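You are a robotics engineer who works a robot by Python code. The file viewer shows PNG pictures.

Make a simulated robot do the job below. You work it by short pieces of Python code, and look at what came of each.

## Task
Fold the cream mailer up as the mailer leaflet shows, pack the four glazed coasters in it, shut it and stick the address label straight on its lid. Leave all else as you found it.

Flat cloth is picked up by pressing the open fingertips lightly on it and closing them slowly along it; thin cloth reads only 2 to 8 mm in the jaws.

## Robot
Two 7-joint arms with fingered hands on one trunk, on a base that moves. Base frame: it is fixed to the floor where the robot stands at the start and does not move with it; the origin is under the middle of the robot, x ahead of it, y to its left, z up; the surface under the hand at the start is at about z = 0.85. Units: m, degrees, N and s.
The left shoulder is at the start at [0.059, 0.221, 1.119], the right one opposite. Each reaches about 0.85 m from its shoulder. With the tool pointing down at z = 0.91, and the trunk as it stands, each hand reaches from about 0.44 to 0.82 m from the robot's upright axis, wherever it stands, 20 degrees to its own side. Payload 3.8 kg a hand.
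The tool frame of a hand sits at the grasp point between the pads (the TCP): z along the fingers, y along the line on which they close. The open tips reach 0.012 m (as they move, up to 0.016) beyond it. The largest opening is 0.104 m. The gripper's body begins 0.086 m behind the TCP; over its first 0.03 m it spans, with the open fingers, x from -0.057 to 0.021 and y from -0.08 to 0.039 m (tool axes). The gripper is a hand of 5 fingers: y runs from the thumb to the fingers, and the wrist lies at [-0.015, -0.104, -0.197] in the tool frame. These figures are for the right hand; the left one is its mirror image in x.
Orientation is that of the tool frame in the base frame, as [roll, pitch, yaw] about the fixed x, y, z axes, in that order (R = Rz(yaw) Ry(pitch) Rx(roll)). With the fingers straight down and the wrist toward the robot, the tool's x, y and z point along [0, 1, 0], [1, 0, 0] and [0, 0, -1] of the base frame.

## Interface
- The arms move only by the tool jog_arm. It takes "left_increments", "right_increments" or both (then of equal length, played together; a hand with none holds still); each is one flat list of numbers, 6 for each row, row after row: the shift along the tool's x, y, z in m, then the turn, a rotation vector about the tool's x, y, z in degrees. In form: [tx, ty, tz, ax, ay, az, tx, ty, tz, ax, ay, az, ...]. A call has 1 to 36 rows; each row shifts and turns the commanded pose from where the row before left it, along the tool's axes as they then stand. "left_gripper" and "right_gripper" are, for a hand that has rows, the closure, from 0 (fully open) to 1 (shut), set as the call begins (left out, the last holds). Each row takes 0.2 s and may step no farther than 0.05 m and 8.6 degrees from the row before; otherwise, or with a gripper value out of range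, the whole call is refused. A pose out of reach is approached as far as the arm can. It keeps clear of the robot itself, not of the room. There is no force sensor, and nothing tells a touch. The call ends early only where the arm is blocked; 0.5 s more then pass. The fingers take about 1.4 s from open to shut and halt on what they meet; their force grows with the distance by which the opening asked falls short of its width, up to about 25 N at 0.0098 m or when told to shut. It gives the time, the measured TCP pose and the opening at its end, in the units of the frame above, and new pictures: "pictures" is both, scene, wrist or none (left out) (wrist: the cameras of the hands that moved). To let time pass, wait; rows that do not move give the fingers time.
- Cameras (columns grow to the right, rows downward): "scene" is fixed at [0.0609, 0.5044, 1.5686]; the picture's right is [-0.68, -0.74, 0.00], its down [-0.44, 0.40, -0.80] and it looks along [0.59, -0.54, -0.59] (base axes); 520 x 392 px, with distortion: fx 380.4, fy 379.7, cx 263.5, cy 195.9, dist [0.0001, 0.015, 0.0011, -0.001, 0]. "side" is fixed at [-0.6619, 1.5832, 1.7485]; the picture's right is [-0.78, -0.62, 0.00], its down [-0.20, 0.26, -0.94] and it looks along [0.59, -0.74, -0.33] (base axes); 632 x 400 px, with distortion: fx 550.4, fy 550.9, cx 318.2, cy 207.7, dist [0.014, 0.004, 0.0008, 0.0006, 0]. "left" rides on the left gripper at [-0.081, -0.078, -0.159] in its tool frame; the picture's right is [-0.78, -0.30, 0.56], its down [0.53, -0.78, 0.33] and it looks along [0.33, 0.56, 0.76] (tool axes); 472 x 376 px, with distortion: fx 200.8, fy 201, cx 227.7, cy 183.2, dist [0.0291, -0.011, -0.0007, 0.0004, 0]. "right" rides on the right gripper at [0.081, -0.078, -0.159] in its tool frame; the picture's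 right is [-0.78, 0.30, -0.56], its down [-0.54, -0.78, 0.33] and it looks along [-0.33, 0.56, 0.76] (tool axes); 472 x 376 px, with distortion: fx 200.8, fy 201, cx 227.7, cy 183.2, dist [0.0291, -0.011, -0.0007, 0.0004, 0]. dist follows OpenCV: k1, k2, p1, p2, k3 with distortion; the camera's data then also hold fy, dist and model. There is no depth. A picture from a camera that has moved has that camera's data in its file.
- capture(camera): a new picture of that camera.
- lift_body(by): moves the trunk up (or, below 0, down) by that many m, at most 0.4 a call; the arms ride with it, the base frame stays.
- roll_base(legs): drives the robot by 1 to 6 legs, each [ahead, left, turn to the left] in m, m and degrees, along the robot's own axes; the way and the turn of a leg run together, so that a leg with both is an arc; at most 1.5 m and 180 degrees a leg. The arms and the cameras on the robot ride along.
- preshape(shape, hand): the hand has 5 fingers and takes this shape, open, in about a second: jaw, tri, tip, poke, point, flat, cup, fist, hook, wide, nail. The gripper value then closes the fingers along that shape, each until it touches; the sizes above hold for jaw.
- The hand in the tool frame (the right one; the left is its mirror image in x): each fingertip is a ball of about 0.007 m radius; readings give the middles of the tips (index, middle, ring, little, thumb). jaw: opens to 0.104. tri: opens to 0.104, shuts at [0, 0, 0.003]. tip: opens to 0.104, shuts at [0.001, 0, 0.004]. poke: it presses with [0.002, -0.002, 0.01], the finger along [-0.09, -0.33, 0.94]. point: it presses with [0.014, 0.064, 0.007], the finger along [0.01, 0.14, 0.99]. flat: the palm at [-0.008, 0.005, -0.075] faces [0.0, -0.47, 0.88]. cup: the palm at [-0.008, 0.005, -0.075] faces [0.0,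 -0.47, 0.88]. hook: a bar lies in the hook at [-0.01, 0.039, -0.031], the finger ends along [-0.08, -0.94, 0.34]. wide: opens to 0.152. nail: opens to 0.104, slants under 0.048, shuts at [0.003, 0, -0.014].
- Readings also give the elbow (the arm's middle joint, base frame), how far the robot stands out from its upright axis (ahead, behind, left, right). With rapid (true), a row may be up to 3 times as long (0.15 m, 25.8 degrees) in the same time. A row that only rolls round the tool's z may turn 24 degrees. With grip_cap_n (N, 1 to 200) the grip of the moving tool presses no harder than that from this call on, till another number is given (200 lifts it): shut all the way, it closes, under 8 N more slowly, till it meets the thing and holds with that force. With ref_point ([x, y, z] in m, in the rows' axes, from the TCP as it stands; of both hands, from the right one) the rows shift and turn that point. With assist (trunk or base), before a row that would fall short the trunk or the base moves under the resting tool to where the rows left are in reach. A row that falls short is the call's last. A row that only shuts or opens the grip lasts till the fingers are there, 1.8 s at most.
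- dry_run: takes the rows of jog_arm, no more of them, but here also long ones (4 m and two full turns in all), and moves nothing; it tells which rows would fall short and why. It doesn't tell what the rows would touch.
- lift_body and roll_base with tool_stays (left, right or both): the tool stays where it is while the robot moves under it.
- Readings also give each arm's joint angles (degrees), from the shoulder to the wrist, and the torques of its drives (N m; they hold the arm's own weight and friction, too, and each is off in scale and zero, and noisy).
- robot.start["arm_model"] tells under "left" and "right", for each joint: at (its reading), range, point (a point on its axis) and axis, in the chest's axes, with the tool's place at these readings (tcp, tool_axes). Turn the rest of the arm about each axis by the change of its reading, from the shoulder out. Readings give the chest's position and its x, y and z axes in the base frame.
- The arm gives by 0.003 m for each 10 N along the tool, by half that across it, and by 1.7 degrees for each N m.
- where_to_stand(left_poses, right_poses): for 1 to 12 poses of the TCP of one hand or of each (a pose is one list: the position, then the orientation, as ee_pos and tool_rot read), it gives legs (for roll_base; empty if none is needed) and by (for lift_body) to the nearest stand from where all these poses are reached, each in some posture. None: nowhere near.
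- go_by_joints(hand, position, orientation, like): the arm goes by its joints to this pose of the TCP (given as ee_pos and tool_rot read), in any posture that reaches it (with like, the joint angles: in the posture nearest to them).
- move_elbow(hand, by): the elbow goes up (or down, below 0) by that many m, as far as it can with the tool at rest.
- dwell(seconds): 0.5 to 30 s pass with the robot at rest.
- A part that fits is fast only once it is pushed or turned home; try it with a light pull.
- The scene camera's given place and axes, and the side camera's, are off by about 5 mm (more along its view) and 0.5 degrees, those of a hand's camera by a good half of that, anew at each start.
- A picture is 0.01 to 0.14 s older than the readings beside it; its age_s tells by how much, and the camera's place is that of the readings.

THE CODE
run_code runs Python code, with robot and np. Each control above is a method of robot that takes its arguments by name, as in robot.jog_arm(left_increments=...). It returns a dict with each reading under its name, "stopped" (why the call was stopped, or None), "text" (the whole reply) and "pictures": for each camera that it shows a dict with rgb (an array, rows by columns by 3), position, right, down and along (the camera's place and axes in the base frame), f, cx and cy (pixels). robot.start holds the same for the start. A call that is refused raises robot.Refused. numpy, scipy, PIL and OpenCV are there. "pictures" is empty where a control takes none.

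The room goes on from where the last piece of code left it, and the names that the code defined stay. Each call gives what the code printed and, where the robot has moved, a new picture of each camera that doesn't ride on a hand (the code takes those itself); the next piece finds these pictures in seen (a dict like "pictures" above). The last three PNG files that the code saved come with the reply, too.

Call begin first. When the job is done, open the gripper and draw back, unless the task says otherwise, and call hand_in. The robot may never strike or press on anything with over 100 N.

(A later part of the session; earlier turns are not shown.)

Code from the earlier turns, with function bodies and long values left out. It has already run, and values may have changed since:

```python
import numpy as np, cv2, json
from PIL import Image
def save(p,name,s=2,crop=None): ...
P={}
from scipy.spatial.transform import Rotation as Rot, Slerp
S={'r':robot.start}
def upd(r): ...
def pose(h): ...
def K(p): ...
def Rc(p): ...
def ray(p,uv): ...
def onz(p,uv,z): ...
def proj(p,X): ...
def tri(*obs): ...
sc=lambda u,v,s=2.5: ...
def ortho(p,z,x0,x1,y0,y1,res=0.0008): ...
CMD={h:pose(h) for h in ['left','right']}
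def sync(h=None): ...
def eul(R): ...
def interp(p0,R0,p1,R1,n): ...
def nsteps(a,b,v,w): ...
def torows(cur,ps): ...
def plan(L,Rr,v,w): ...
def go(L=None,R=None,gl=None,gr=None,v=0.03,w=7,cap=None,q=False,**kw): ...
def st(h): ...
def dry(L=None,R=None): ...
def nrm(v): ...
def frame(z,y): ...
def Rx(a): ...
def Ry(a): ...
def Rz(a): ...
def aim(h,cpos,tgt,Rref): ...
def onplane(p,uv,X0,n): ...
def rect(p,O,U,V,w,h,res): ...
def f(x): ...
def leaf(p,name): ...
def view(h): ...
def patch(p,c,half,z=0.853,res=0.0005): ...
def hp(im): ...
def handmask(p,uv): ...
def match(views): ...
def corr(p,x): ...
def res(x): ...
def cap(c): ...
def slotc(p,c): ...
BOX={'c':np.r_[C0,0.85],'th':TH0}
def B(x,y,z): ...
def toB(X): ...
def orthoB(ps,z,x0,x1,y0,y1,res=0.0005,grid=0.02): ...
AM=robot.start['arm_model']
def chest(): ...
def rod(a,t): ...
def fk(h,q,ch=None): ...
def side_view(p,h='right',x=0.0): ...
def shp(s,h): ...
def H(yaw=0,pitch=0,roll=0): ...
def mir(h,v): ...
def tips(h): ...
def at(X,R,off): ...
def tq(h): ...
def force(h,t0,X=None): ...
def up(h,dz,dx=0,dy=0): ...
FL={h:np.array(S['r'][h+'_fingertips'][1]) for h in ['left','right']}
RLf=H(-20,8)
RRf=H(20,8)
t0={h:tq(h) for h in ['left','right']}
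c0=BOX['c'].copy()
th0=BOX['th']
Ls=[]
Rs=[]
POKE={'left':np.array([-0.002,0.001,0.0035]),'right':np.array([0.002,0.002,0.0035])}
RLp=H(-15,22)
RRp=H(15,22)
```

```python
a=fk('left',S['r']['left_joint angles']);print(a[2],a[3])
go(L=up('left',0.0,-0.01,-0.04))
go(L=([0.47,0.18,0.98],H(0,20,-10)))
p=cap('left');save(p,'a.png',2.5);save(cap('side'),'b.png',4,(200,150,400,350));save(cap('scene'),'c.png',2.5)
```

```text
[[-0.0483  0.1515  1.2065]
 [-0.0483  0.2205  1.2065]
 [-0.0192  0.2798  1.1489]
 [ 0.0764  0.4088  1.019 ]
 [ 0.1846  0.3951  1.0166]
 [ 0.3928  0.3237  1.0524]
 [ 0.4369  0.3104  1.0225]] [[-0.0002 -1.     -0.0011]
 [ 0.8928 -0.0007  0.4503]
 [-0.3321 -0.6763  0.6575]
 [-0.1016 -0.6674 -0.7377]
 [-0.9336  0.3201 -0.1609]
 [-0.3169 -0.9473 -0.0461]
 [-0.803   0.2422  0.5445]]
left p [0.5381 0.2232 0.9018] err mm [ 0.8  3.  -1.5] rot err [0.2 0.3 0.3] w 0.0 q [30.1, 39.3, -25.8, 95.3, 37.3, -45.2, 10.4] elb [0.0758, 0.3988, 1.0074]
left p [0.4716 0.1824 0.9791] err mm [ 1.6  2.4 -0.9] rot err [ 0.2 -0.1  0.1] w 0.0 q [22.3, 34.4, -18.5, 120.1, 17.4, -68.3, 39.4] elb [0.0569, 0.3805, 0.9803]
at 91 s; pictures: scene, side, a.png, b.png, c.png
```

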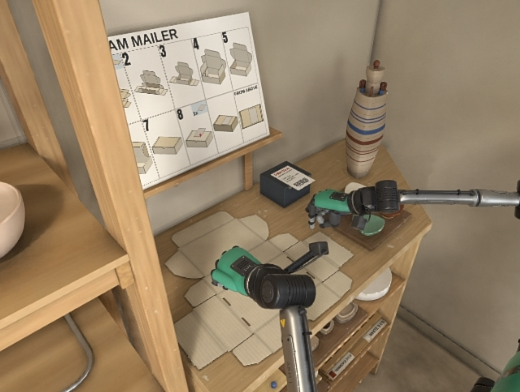

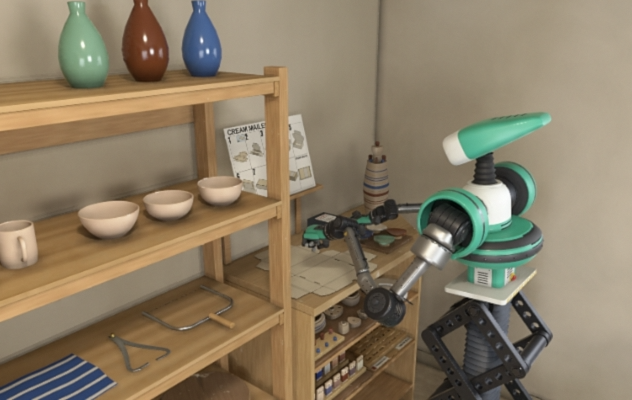

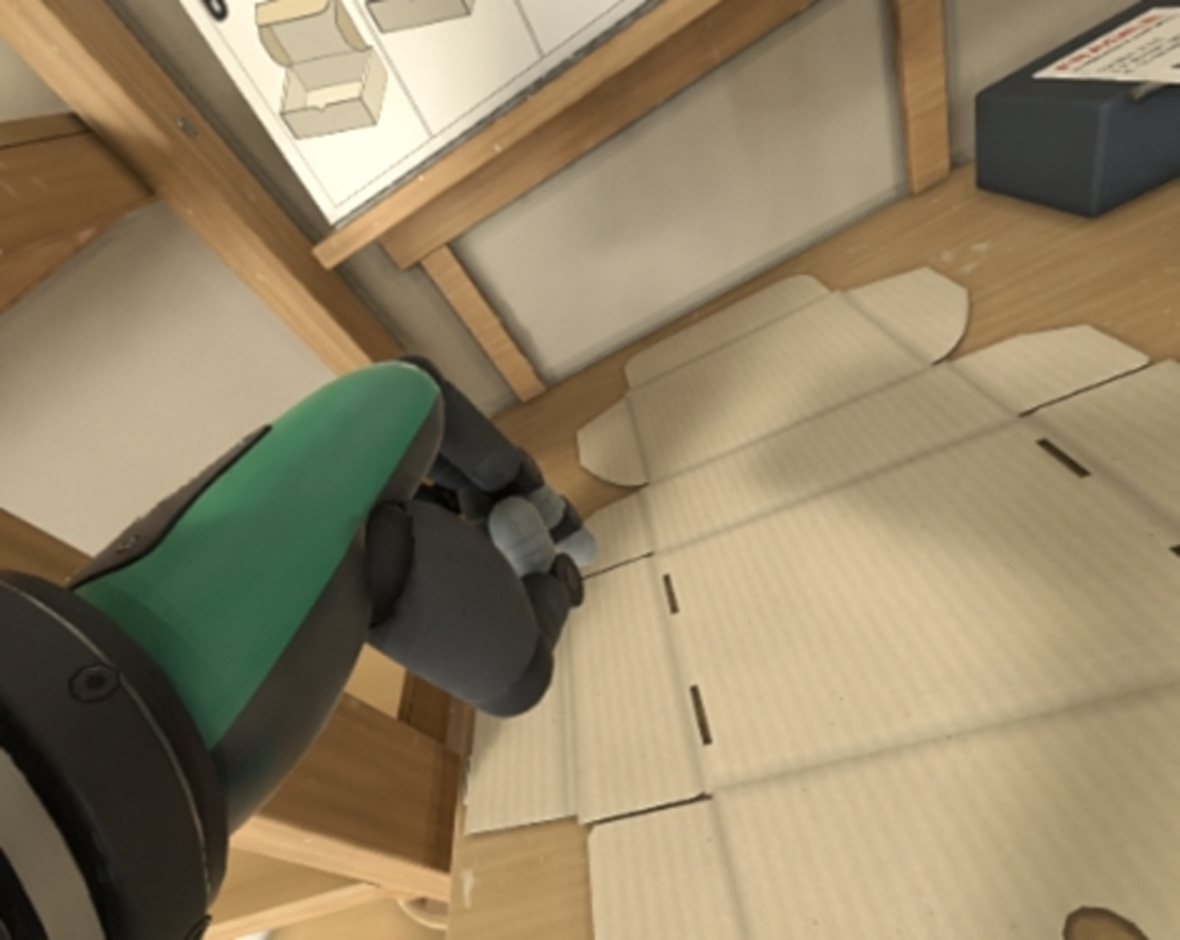

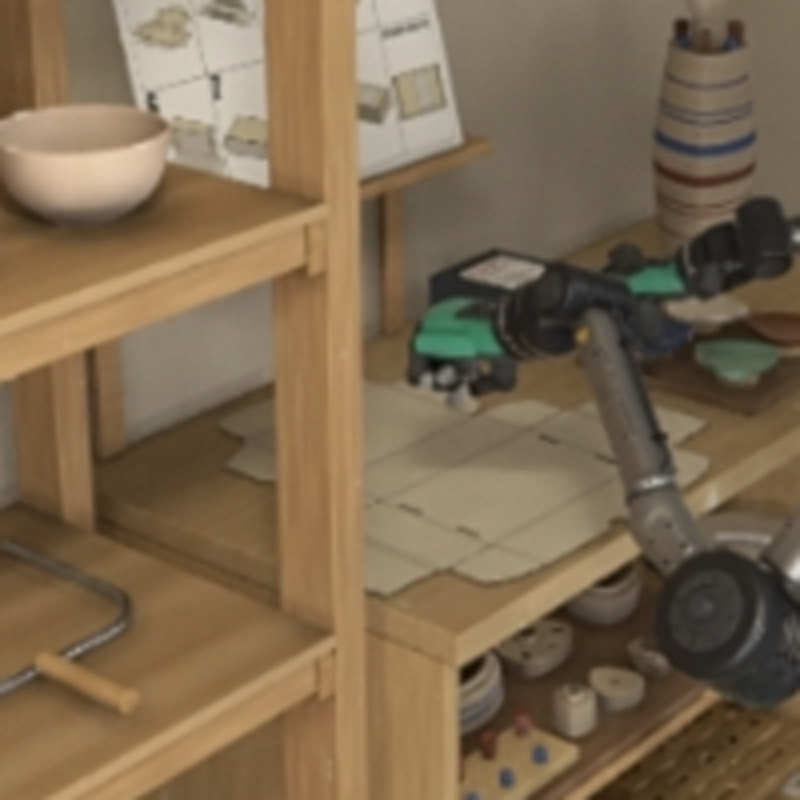

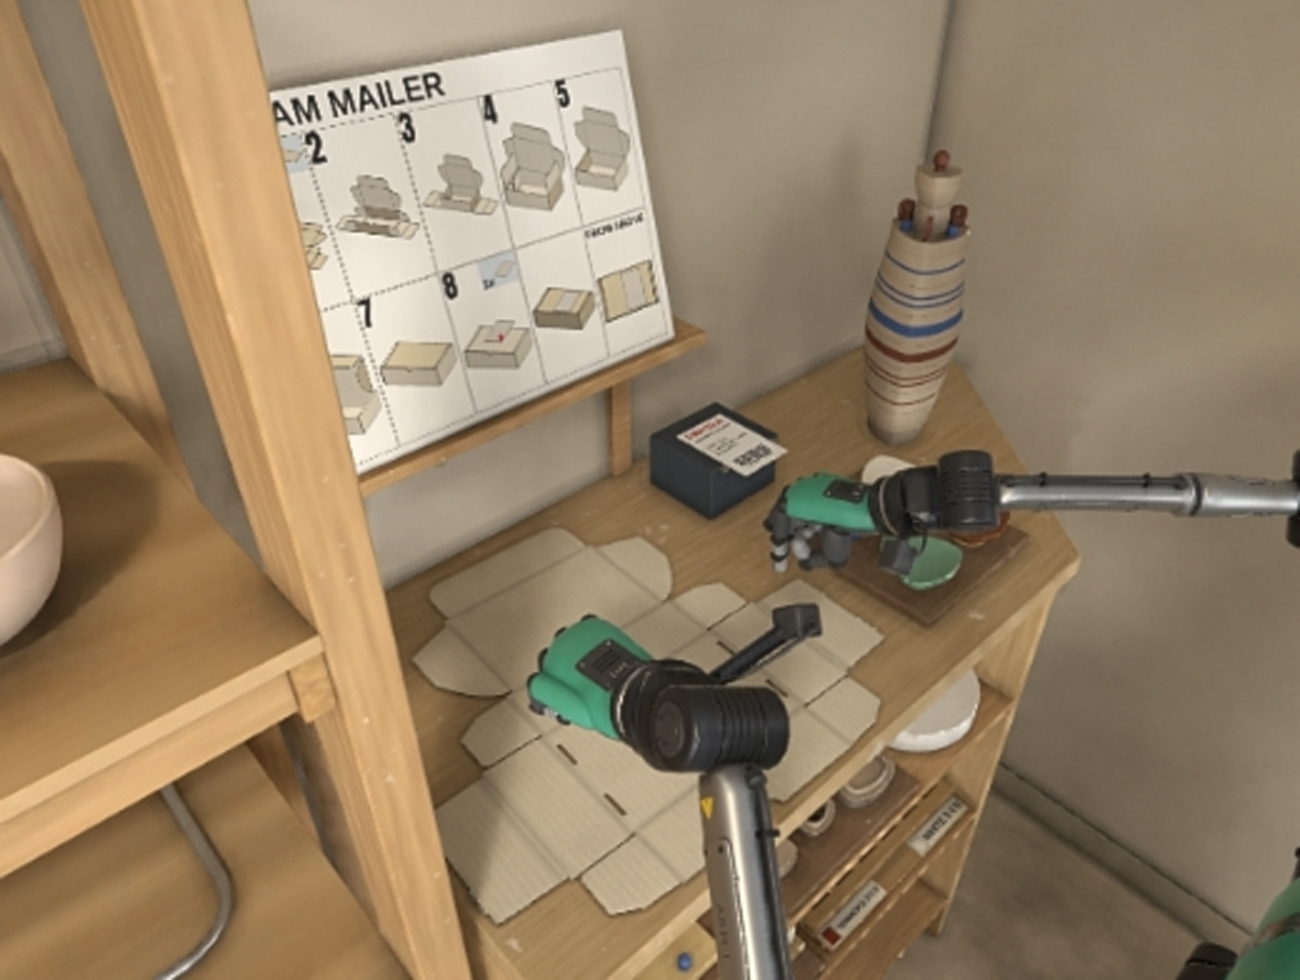

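```python
def ik(h,p,R,q0,it=25):
    q=np.array(q0,float);lim=np.array(AM[h]['range'])
    for _ in range(it):
        a,A,pts,axs=fk(h,q);e=np.r_[p-a,0.2*Rot.from_matrix(R@A.T).as_rotvec()]
        if np.linalg.norm(e)<3e-4:break
        J=np.vstack([np.cross(axs,a-pts).T,0.2*axs.T])
        dq=np.degrees(J.T@np.linalg.solve(J@J.T+1e-4*np.eye(6),e))
        bad=((q+dq<lim[:,0])|(q+dq>lim[:,1]))
        if bad.any():
            J[:,bad]=0;dq=np.degrees(J.T@np.linalg.solve(J@J.T+1e-4*np.eye(6),e))
        q=np.clip(q+dq*min(1,15/max(abs(dq).max(),1e-9)),lim[:,0],lim[:,1])
    return q,np.linalg.norm(e)
def spheres(h,q,p,R):
    _,_,pts,axs=fk(h,q);W=p+R@mir(h,[-0.015,-0.104,-0.197]);ax=R@np.array([0,.6,.8]);o=[]
    o+=[('elbow',pts[3]+axs[3]*k,0.062) for k in(-.025,.025)]
    o+=[('fore',pts[4]+(W-pts[4])*t,0.034-0.008*t) for t in np.linspace(-.2,.9,8)]
    o+=[('wrist',W+axs[5]*k,0.040) for k in(-.025,.025)]
    o+=[('flange',W+ax*k,0.040) for k in(.04,.06)]
    o+=[('cam',p+R@mir(h,[0.085,-0.083,-0.168]),0.022),('camarm',p+R@mir(h,[0.045,-0.078,-0.16]),0.015)]
    o+=[('palm',p+R@mir(h,[x,y,z]),0.018) for x in(0.002,-0.02,-0.04) for y,z in[(-0.045,-0.113),(-0.012,-0.097),(0.018,-0.078)]]
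    return o
OBS={'shelf':([0.425,0.345,0],[0.9,1.5,1.8]),'ledge':([0.695,-0.165,1.085],[0.85,0.29,1.105]),'leaflet':([0.715,-0.14,1.1],[0.85,0.275,1.4]),'beam':([0.79,-0.16,1.04],[0.85,0.29,1.1]),'wall':([0.82,-1,0],[1,1,2]),
 'table':([0.345,-0.55,0.3],[0.85,0.33,0.85]),'disp':([0.65,-0.29,0.85],[0.8,-0.16,0.935]),'vase':([0.6,-0.56,0.85],[0.73,-0.42,1.3]),'coasters':([0.39,-0.42,0.85],[0.63,-0.195,0.89])}
def clear(out,verbose=False):
    qs={h:S['r'][h+'_joint angles'] for h in['left','right']};n=len(next(iter(out.values())));worst={};sp={}
    for h in qs:
        if h not in out: sp[h]=spheres(h,qs[h],*pose(h))
    for i in range(n):
        for h in out:
            qs[h],e=ik(h,*out[h][i],qs[h]);sp[h]=spheres(h,qs[h],*out[h][i])
            if e>0.004: worst[h+' reach']=min(worst.get(h+' reach',(1,)),(-e,i,list(np.round(qs[h]))))
            C=np.array([s[1] for s in sp[h]]);r=np.array([s[2] for s in sp[h]])
            for k,(a,b) in OBS.items():
                d=np.linalg.norm(np.maximum(0,np.maximum(a-C,C-b)),axis=1)-r;j=d.argmin();key=h+' '+k
                worst[key]=min(worst.get(key,(1,)),(round(float(d[j]),3),i,sp[h][j][0]))
        A=sp['left'];Bb=sp['right'];D=np.linalg.norm(np.array([s[1] for s in A])[:,None]-np.array([s[1] for s in Bb])[None],axis=2)-np.array([s[2] for s in A])[:,None]-np.array([s[2] for s in Bb])[None]
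        j=np.unravel_index(D.argmin(),D.shape);worst['arms']=min(worst.get('arms',(1,)),(round(float(D[j]),3),i,A[j[0]][0]+'-'+Bb[j[1]][0]))
    if verbose: print({k:v for k,v in worst.items() if v[0]<0.04},{h:np.round(qs[h]) for h in out})
    return worst
def chk(L=None,R=None): return clear(plan(L,R,0.02,6),True)
_go=go
class Halt(Exception):pass
def go(L=None,R=None,margin=0.006,**kw):
    if L is not None or R is not None:
        w=clear(plan(L,R,0.02,6));bad={k:v for k,v in w.items() if v[0]<margin and 'reach' not in k}
        if bad: raise Halt(str(bad))
        bad={k:v for k,v in w.items() if 'reach' in k}
        if bad: print('reach warn',bad)
    if not _go(L,R,**kw): raise Halt('stopped')
BOX['c']=np.array([0.4875,0.0755,0.85]);BOX['th']=-2.0
RLp=H(5,22,8);RRp=H(15,22)
chk(L=[at(B(0.08,0.195,0.05),RLp,POKE['left']),at(B(0.08,0.195,0.007),RLp,POKE['left']),at(B(0.02,0.195,0.007),RLp,POKE['left'])],R=at(B(0.08,-0.195,0.05),RRp,POKE['right']));
```

```text
{'left shelf': (0.029, 12, 'palm')} {'left': array([ 19.,  36., -24., 101.,  -1., -53.,  38.]), 'right': array([ 54.,  41., -63.,  92.,  21., -41.,  48.])}
at 91 s; pictures: none, as the robot has not moved
```

```python
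def pk(h,x,y,z,R): return at(B(x,y,z),R,POKE[h])
go(L=pk('left',0.08,0.195,0.05,RLp),R=pk('right',0.08,-0.195,0.05,RRp),q=True)
go(L=pk('left',0.08,0.195,0.005,RLp),R=pk('right',0.08,-0.195,0.0065,RRp),v=0.01)
print([toB(tips(h)[0]) for h in t0])
go(L=pk('left',0.069,0.195,0.0055,RLp),R=pk('right',0.069,-0.195,0.007,RRp),v=0.005,q=True)
BOX['c']=np.array([0.435,0.070,0.85]);BOX['th']=0
go(L=pk('left',0.069,0.195,0.0055,RLp),R=pk('right',0.069,-0.195,0.007,RRp),v=0.006)
print([toB(tips(h)[0]) for h in t0])
go(L=up('left',0.08,0.01,-0.03),R=up('right',0.08,0.01,0.02),q=True)
Image.fromarray(orthoB([cap('left'),cap('right')],0.003,-0.15,0.35,-0.29,0.29,0.0005)).save('a.png')
```

```text
left p [0.5711 0.2709 0.8598] err mm [-0.8  1.9  1.7] rot err [ 0.4 -0.2  0.4] w 0.0 q [30.5, 29.0, -26.6, 85.8, -0.6, -48.8, 33.7] elb [0.0897, 0.3517, 0.983]
right p [ 0.5602 -0.1249  0.8602] err mm [2.1 0.  1.2] rot err [-0.1 -0.   0.1] w 0.0002 q [50.5, 38.1, -62.3, 86.9, 16.5, -36.6, 48.7] elb [0.1397, -0.3792, 1.0441]
[array([0.0792, 0.196 , 0.0074]), array([ 0.0806, -0.1954,  0.0075])]
left p [0.5024 0.2687 0.8594] err mm [0.8 2.3 0.8] rot err [ 0.5 -0.1  0.6] w 0.0 q [17.5, 35.5, -23.8, 103.4, -3.0, -53.9, 39.0] elb [0.0341, 0.3809, 0.9736]
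right p [ 0.5021 -0.1279  0.8596] err mm [ 0.6 -0.1  0.1] rot err [-0.1 -0.   0.1] w 0.0002 q [43.8, 45.6, -61.1, 101.4, 10.0, -41.2, 55.6] elb [0.1032, -0.4092, 1.0433]
[array([0.0681, 0.198 , 0.0067]), array([ 0.0659, -0.1944,  0.0071])]
at 99 s; pictures: scene, side, a.png
```

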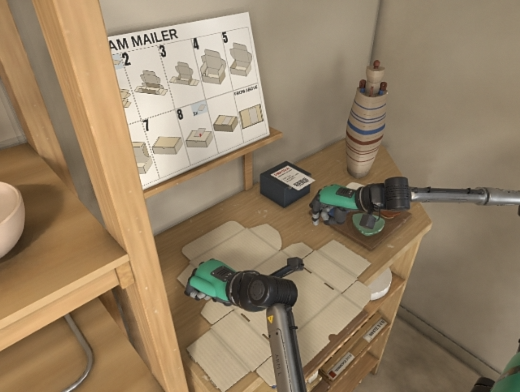

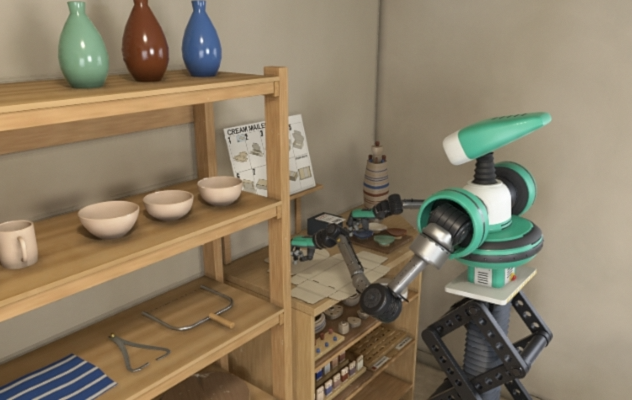

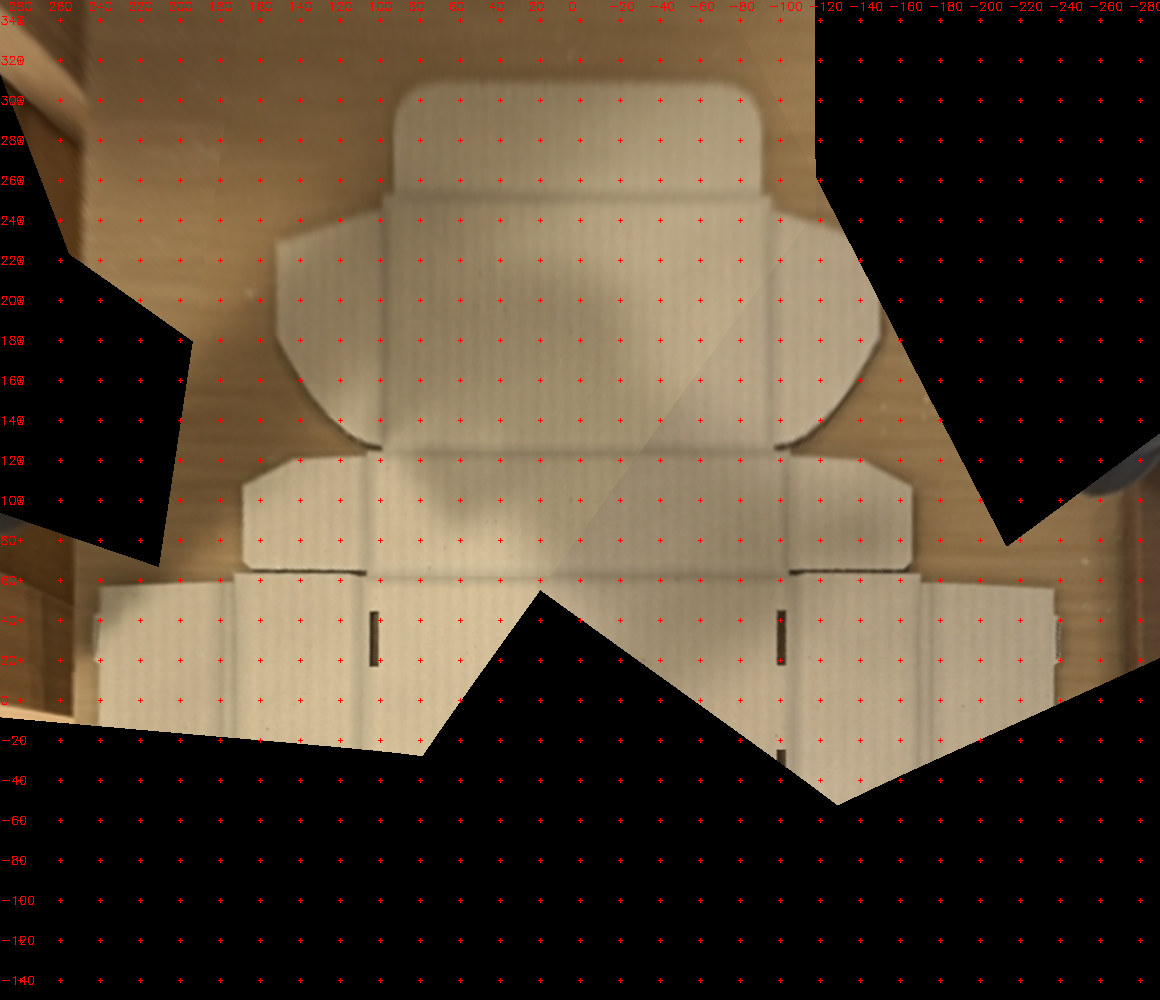

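```python
BOX['c']=np.array([0.4315,0.0715,0.85]);BOX['th']=0.1
ANG=dict(F=0,Bk=0,lid=0,tuck=0,dL=0,dR=0,eFL=0,eFR=0,eBL=0,eBR=0,sL=0,sR=0,iL=0,iR=0)
def hinge(T,p,a,deg):
    M=np.eye(4);Q=rod(np.array(a,float),np.radians(deg));M[:3,:3]=Q;p=np.array([p[0],p[1],1.5])/1000;M[:3,3]=p-Q@p;return T@M
def panels(A=None):
    A=dict(ANG,**(A or {}));I=np.eye(4);o={}
    o['floor']=(I,[(-66,-108),(66,-108),(66,108),(-66,108)])
    F=hinge(I,(-66,0),(0,1,0),A['F']);o['F']=(F,[(-66,-105),(-128,-105),(-128,-10),(-118,0),(-128,10),(-128,105),(-66,105)])
    K_=hinge(I,(66,0),(0,-1,0),A['Bk']);o['Bk']=(K_,[(66,-105),(128,-105),(128,105),(66,105)])
    Ld=hinge(K_,(128,0),(0,-1,0),A['lid']);o['lid']=(Ld,[(128,-96),(256,-96),(256,96),(128,96)])
    o['tuck']=(hinge(Ld,(256,0),(0,-1,0),A['tuck']),[(256,-92),(298,-92),(309,-87),(314,-76),(314,76),(309,87),(298,92),(256,92)])
    for s,n in((1,'L'),(-1,'R')):
        o['d'+n]=(hinge(Ld,(0,96*s),(s,0,0),A['d'+n]),[(131,96*s),(134,110*s),(144,122*s),(162,137*s),(186,150*s),(232,150*s),(250,99*s),(250,96*s)])
        for w,T,x in(('F',F,-1),('B',K_,1)):
            o['e'+w+n]=(hinge(T,(0,105*s),(s,0,0),A['e'+w+n]),[(69*x,105*s),(69*x,163*s),(73*x,167*s),(111*x,167*s),(124*x,142*s),(126*x,105*s)])
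        Sd=hinge(I,(0,108*s),(s,0,0),A['s'+n]);o['s'+n]=(Sd,[(-67,108*s),(67,108*s),(67,170*s),(-67,170*s)])
        a1=A.get('i1'+n,A['i'+n]/2);M=hinge(Sd,(0,170.5*s),(s,0,0),a1);In=hinge(M,(0,177*s),(s,0,0),A['i'+n]-a1)
        o['i'+n]=(In,[(-63,177*s),(63,177*s),(61,239*s),(47,239*s),(46,242*s),(24,242*s),(23,239*s),(-23,239*s),(-24,242*s),(-46,242*s),(-47,239*s),(-61,239*s)])
    return o
def pp(name,x,y,z=1.5,A=None):
    T=panels(A)[name][0];return B(*(T@np.array([x/1000,y/1000,z/1000,1]))[:3])
def overlay(p,A=None,s=2.5,crop=None,draw=True):
    im=cv2.resize(p['rgb'],None,fx=s,fy=s,interpolation=cv2.INTER_CUBIC)
    if draw:
      for k,(T,pl) in panels(A).items():
        pl=np.array(pl+[pl[0]],float);pl=np.vstack([np.linspace(a,b,5) for a,b in zip(pl[:-1],pl[1:])])
        X=np.array([B(*(T@np.array([x/1000,y/1000,0.0015,1]))[:3]) for x,y in pl]);c=(X-p['position'])@Rc(p).T
        ok=(c[:,2]>0.02)&(np.hypot(c[:,0],c[:,1])<1.7*c[:,2]);uv=((proj(p,X)+.5)*s-.5)
        for i in range(len(X)-1):
            if ok[i] and ok[i+1]: cv2.line(im,tuple(np.int32(uv[i]*16)),tuple(np.int32(uv[i+1]*16)),(255,0,0),1,cv2.LINE_AA,4)
    if crop: im=im[int(crop[1]*s):int(crop[3]*s),int(crop[0]*s):int(crop[2]*s)]
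    return im
def show(cams=('left','right'),A=None,draw=True,s=2,new=True):
    for i,c in enumerate(cams):
        p=cap(c) if new else P[c]
        im=overlay(p,A,3.5,(140,170,400,392),draw) if c=='scene' else overlay(p,A,6,(260,190,410,320),draw) if c=='side' else overlay(p,A,s,None,draw)
        Image.fromarray(im).save('v%d_%s.png'%(i,c))
shp('nail','right');go(gr=0.58,q=True);upd(robot.dwell(seconds=0.6));print(S['r']['right_fingertips'])
NT={'right':np.array([0.0003,-0.029,-0.0146]),'left':np.array([-0.0003,-0.029,-0.0146])}
Rn=H(15,32);RLh=H(-45,15)
def fw(phi,y=-0.045,r=0.052,off=0.0085):
    f=np.radians(phi);return B(-0.066-r*np.cos(f)-off*np.sin(f),y,0.0015+r*np.sin(f)-off*np.cos(f))
pathR=[at(B(-0.145,-0.045,0.06),Rn,NT['right']),at(B(-0.145,-0.045,-0.013),Rn,NT['right']),at(B(-0.118,-0.045,-0.013),Rn,NT['right'])]+[at(fw(a),Rn,NT['right']) for a in range(0,131,15)]
chk(L=[pk('left',0.015,0.085,0.06,RLh),pk('left',0.015,0.085,0.005,RLh)],R=pathR);dry(R=pathR);
```

```text
[[0.0007, 0.0286, -0.0137], [-0.0097, -0.0038, -0.0473], [-0.0249, -0.0066, -0.0551], [-0.0364, -0.0085, -0.0623], [0.0005, -0.0288, -0.0148]]
{'left shelf': (0.038, 12, 'wrist')} {'left': array([ 26.,  47., -33., 101.,  67., -44., -22.]), 'right': array([ 40.,  29., -70., 114., -19., -64.,  70.])}
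every row is in reach
right fingertips at the last pose, as now bent (base frame): [[0.431, 0.041, 0.931], [0.39, 0.019, 0.942], [0.388, 0.002, 0.947], [0.386, -0.01, 0.952], [0.384, 0.028, 0.901]]
at 103 s; pictures: scene, side
```

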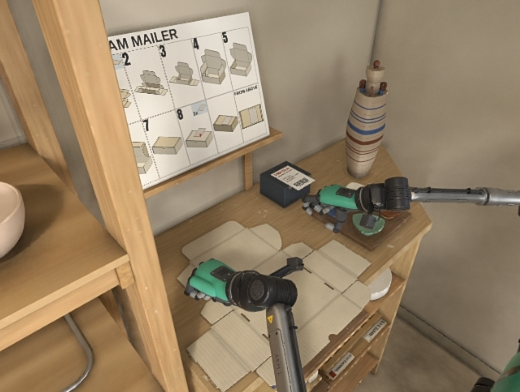

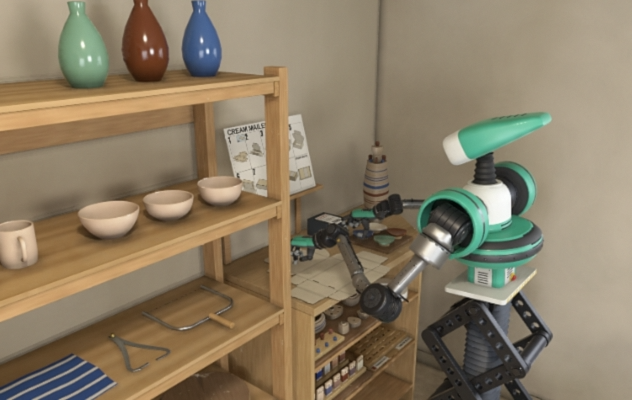

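```python
go(L=pk('left',0.015,0.085,0.06,RLh),R=pathR[0],q=True)
go(L=pk('left',0.015,0.085,0.005,RLh),R=pathR[1],v=0.012)
t0={h:tq(h) for h in ['left','right']}
go(R=pathR[2],v=0.008,q=True)
go(R=[at(fw(a),Rn,NT['right']) for a in (0,15,30,45)],v=0.008)
print(force('right',t0['right']),toB(tips('right')[4]))
show(('left','right'),dict(F=45))
```

```text
left p [0.4495 0.1615 0.8626] err mm [3.1 2.2 4.5] rot err [ 0.1 -0.3  0.4] w 0.0 q [26.2, 46.3, -31.7, 101.0, 66.7, -44.7, -21.3] elb [0.0555, 0.4234, 1.0175]
right p [0.3164 0.0356 0.8399] err mm [-1.5  1.3 -0.1] rot err [-0.3 -0.2  0.2] w 0.0434 q [27.4, 31.8, -78.0, 119.0, -37.6, -67.1, 77.9] elb [0.0617, -0.3509, 0.9658]
right p [0.3531 0.0332 0.8857] err mm [-1.  -1.2  0.5] rot err [-0.3 -0.4  0.1] w 0.0434 q [33.5, 31.2, -74.1, 120.8, -27.8, -68.0, 72.5] elb [0.087, -0.347, 0.9804]
[-5.7726 -3.8683 -2.5049] [-0.1111 -0.0464  0.0318]
at 110 s; pictures: scene, side, v0_left.png, v1_right.png
```

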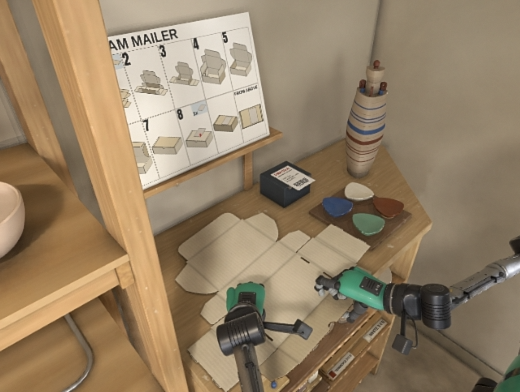

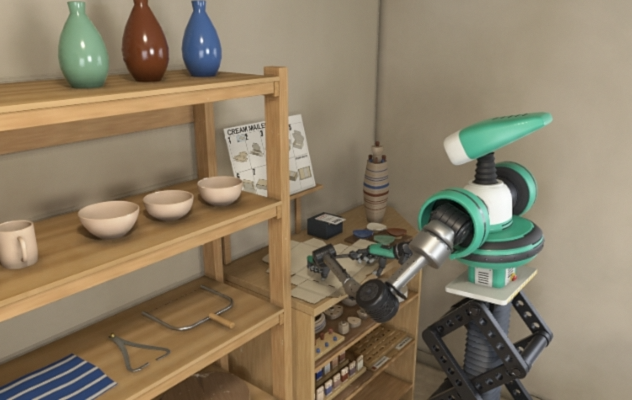

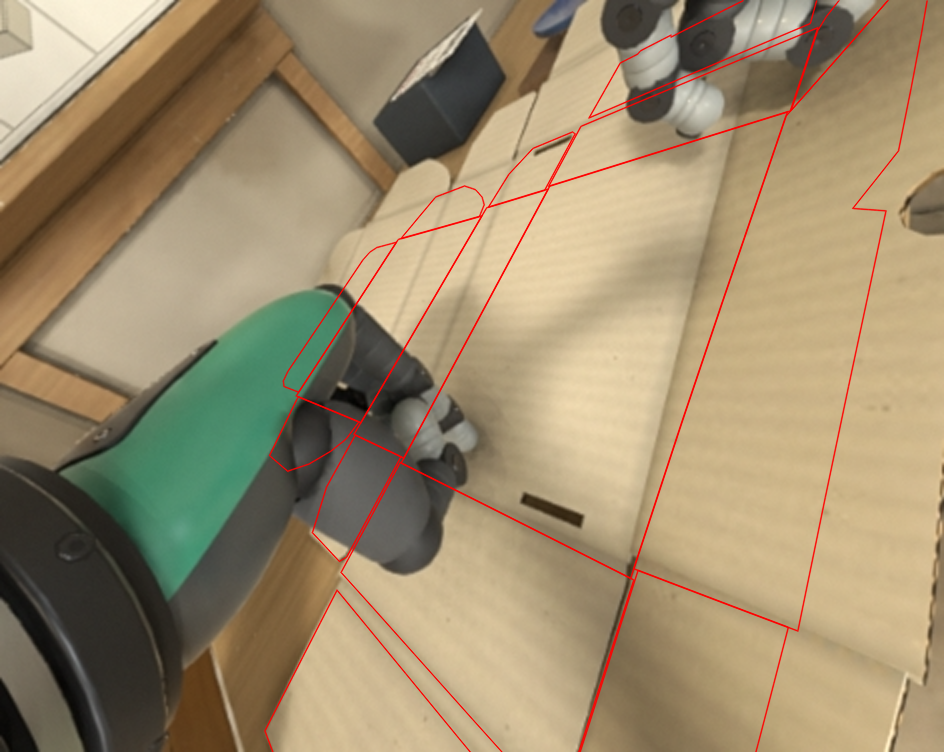

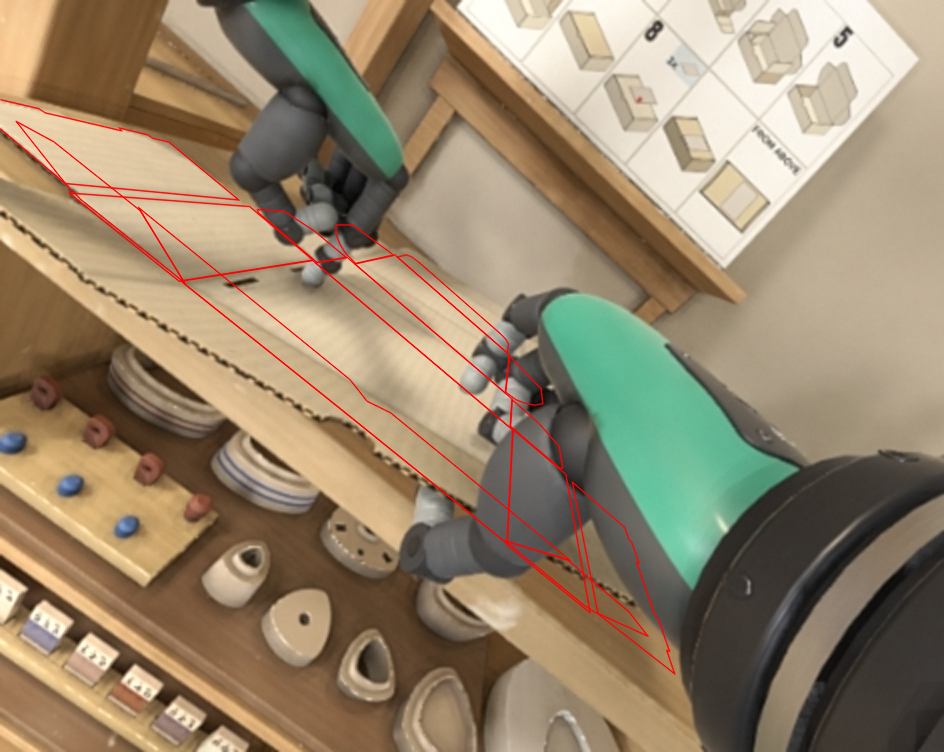

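```python
go(R=[at(fw(a),Rn,NT['right']) for a in (30,15,0)]+[pathR[2],pathR[1]],v=0.01,q=True)
go(R=at(B(-0.15,-0.045,0.05),Rn,NT['right']),q=True)
show(('left','right'),dict(F=5))
```

```text
at 114 s; pictures: scene, side, v0_left.png, v1_right.png
```

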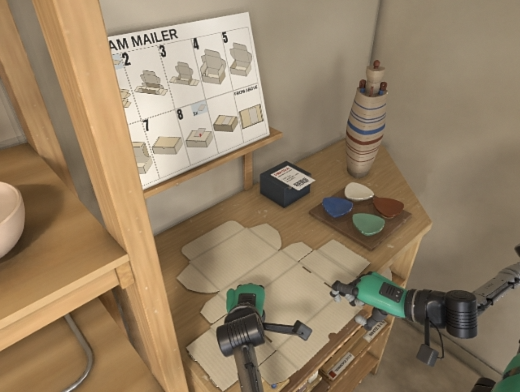

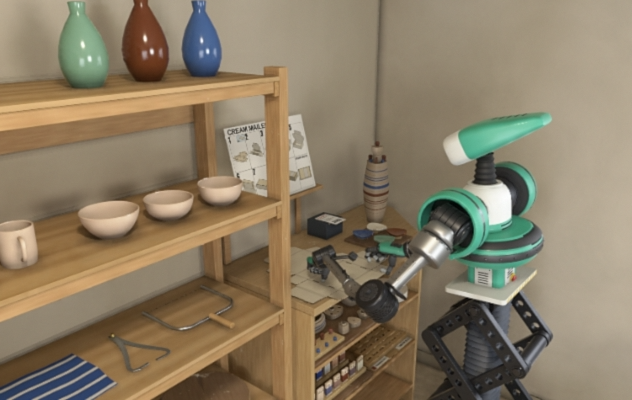

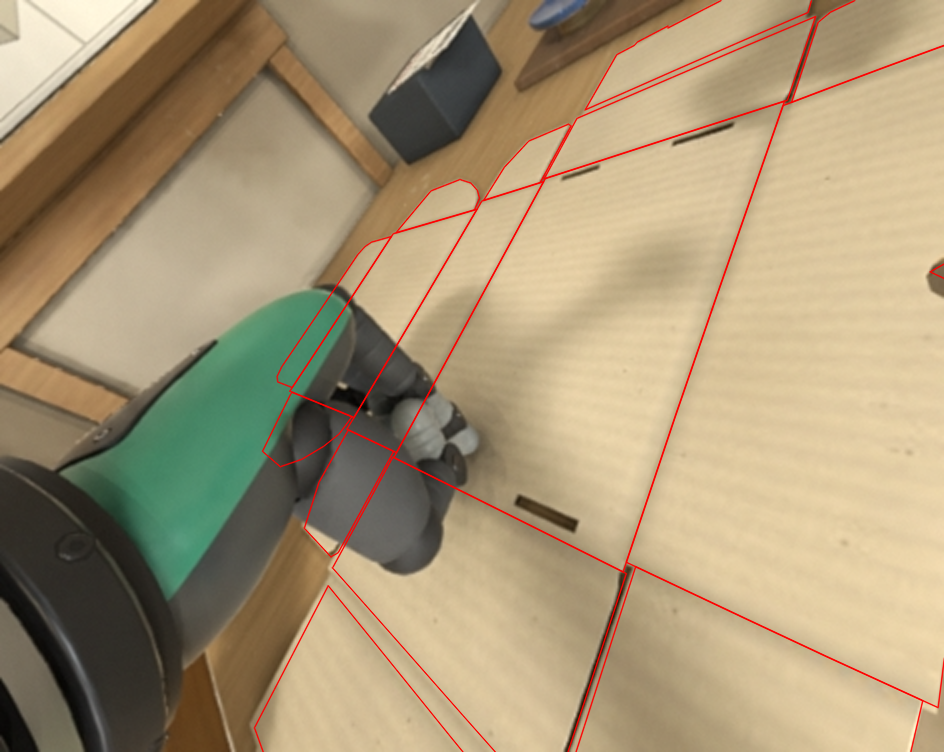

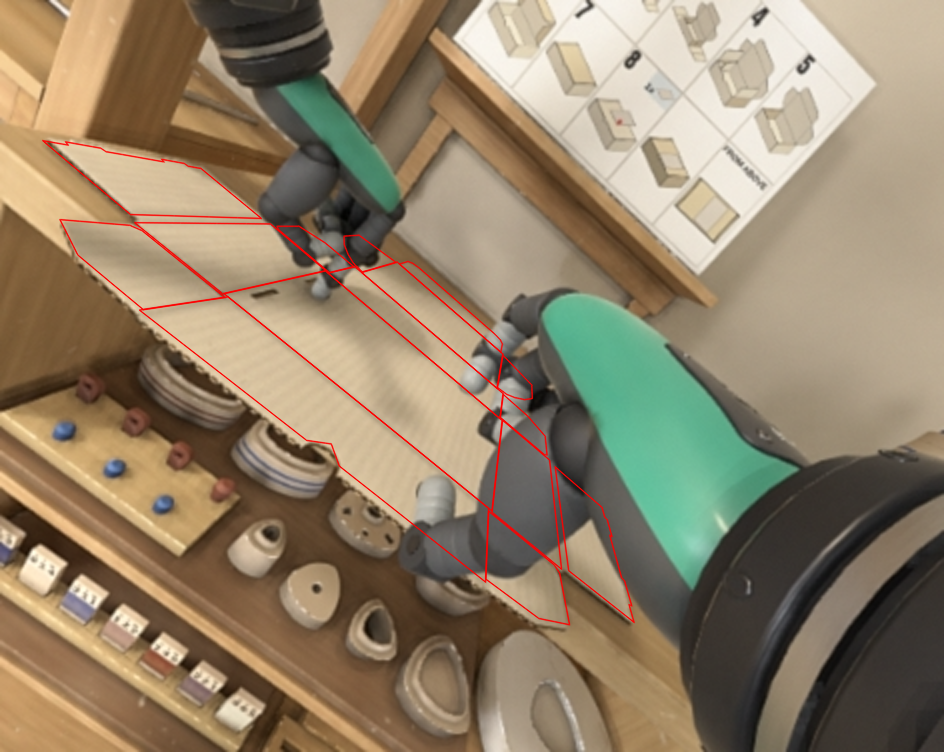

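```python
go(L=pk('left',0.015,0.085,0.10,RLh),R=([0.36,-0.10,0.98],H(25,35)),q=True)
r=upd(robot.roll_base(legs=[[-0.07,0,0]]));sync();print(r['robot x, y, heading'])
shp('point','right');PT={'right':np.array([0.014,0.0637,0.0016]),'left':np.array([-0.014,0.0637,0.0016])}
def pt(h,X,R): return at(X,R,PT[h])
Rp=H(22,45);RLh=H(-70,12)
pathR=[pt('right',B(-0.15,-0.018,0.06),Rp),pt('right',B(-0.15,-0.018,-0.016),Rp),pt('right',B(-0.124,-0.018,-0.016),Rp)]+[pt('right',fw(a,-0.018,0.055 if a<40 else 0.05),Rp) for a in range(0,131,15)]
chk(L=[pk('left',0.015,0.0,0.08,RLh),pk('left',0.015,0.0,0.005,RLh)],R=pathR);dry(L=[pk('left',0.015,0.0,0.08,RLh),pk('left',0.015,0.0,0.005,RLh)],R=pathR);
```

```text
[-0.1489, 0.0019, 0.1]
{} {'left': array([ 51.,  22., -40.,  63.,  82., -63., -57.]), 'right': array([ 29.,  33., -69., 106., -49., -43.,  89.])}
every row is in reach
left fingertips at the last pose, as now bent (base frame): [[0.445, 0.071, 0.856], [0.451, 0.088, 0.904], [0.465, 0.098, 0.911], [0.475, 0.105, 0.917], [0.438, 0.081, 0.898]]
right fingertips at the last pose, as now bent (base frame): [[0.38, 0.052, 0.901], [0.306, -0.004, 0.889], [0.309, -0.019, 0.889], [0.312, -0.032, 0.891], [0.34, 0.041, 0.898]]
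at 119 s; pictures: scene, side
```

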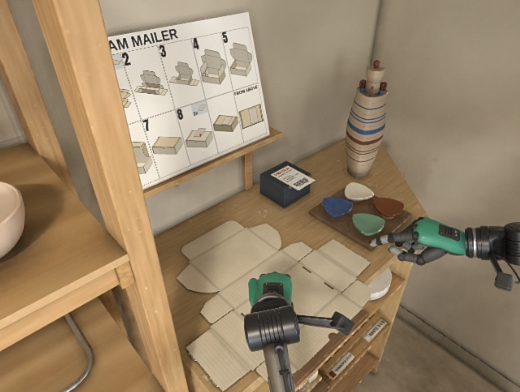

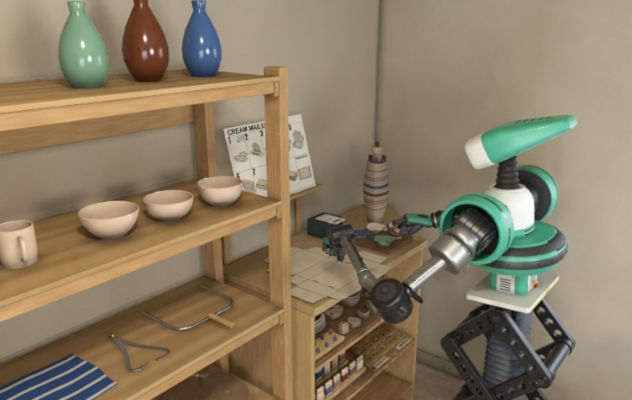

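```python
go(L=pk('left',0.015,0.0,0.08,RLh),R=pathR[0],q=True)
go(L=pk('left',0.015,0.0,0.004,RLh),R=pathR[1],v=0.012)
t0={h:tq(h) for h in ['left','right']}
go(R=pathR[2],v=0.008,q=True)
go(R=pathR[3:10],v=0.01)
print(force('right',t0['right']),force('left',t0['left']),toB(tips('right')[0]),S['r']['right_fingertips'][0],toB(tips('left')[0]))
show(('left','right'),dict(F=90))
```

```text
left p [0.4465 0.0713 0.8641] err mm [-1.3 -2.5  6.9] rot err [-0.3 -0.5  0.1] w 0.0 q [50.8, 22.3, -39.3, 64.4, 80.9, -62.9, -57.0] elb [0.0989, 0.3152, 1.0303]
right p [0.2434 0.022  0.7899] err mm [-0.6 -1.  -0.2] rot err [-0.1  0.1 -0.1] w 0.0 q [16.9, 35.2, -75.1, 107.3, -69.7, -49.4, 100.6] elb [-0.057, -0.3651, 0.9579]
right p [0.3172 0.0235 0.8574] err mm [-2.3  0.4 -0.2] rot err [ 0.1 -0.3  0.4] w 0.0961 q [26.8, 35.2, -70.1, 110.9, -51.1, -45.3, 88.7] elb [-0.0129, -0.3673, 0.9763]
[-8.5617 -1.6777 -2.3731] [ 5.291  -1.8345  0.918 ] [-0.0792 -0.019   0.051 ] [0.0133, 0.0616, 0.0002] [0.0108 0.0071 0.0128]
at 127 s; pictures: scene, side, v0_left.png, v1_right.png
```

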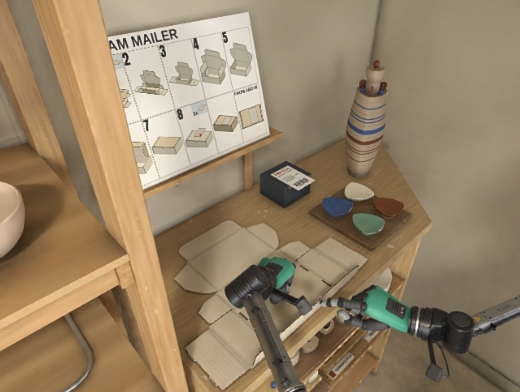

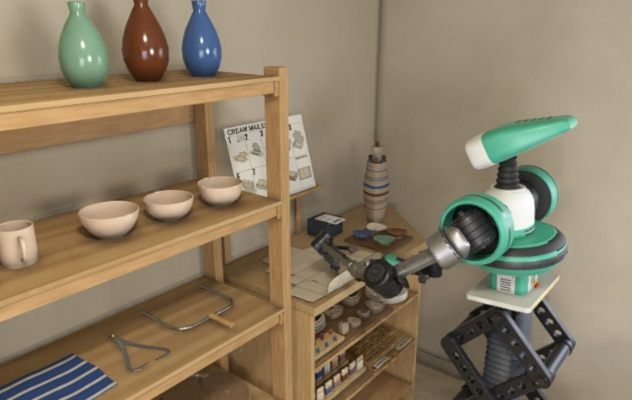

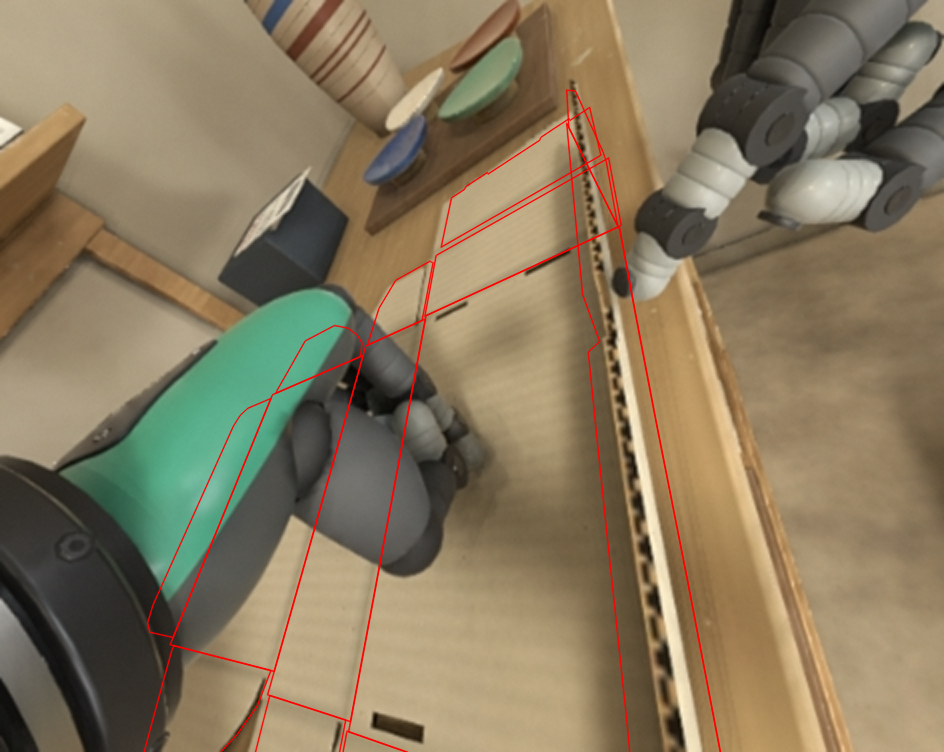

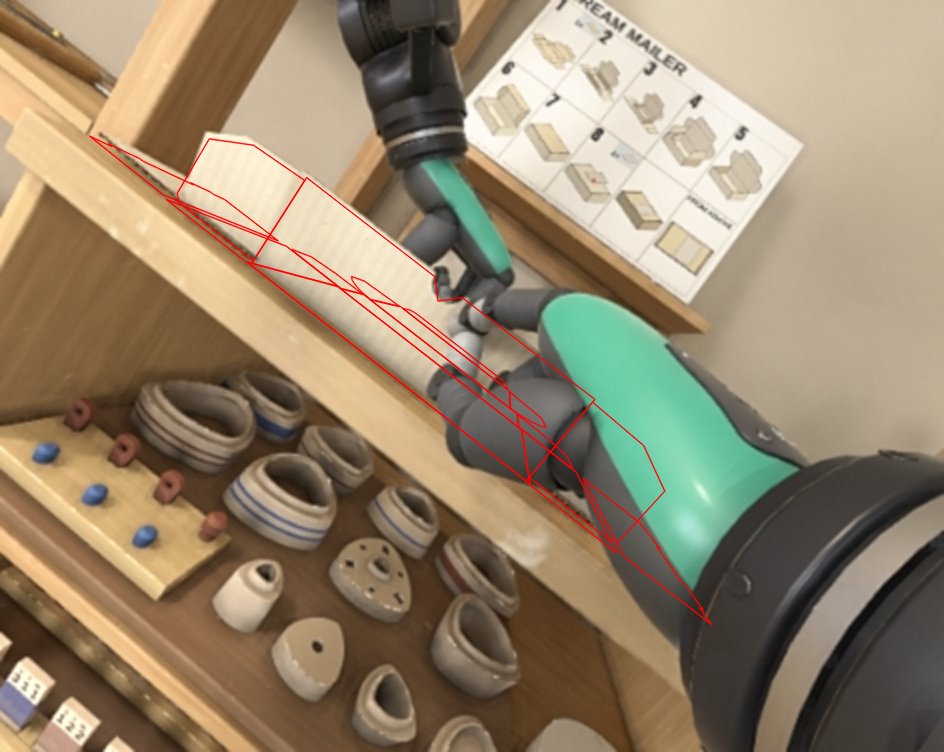

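```python
go(R=[pt('right',fw(a,-0.018,0.048),Rp) for a in (100,115,132)],v=0.008)
upd(robot.dwell(seconds=1.5))
print(toB(tips('right')[0]),S['r']['right_fingertips'][0])
Image.fromarray(overlay(cap('left'),dict(F=125),2)).save('a.png')
go(R=[pt('right',fw(a,-0.018,0.048),Rp) for a in (115,100,80)]+[pt('right',B(-0.12,-0.018,0.05),Rp)],v=0.01)
show(('left','right'),dict(F=90))
```

```text
right p [0.3512 0.0213 0.853 ] err mm [-2.6 -1.9  4.1] rot err [ 0.4 -0.7  0.3] w 0.0001 q [29.1, 32.5, -68.1, 104.3, -51.1, -41.1, 90.7] elb [-0.0002, -0.3554, 0.9725]
[-0.0463 -0.02    0.045 ] [0.0146, 0.0601, 0.0011]
right p [0.2725 0.0213 0.8565] err mm [-1.5 -1.7  0.4] rot err [ 0.1 -0.3  0.1] w 0.0 q [22.0, 37.4, -71.9, 116.6, -55.8, -49.5, 88.8] elb [-0.037, -0.3763, 0.9713]
at 133 s; pictures: scene, side, a.png, v0_left.png, v1_right.png
```

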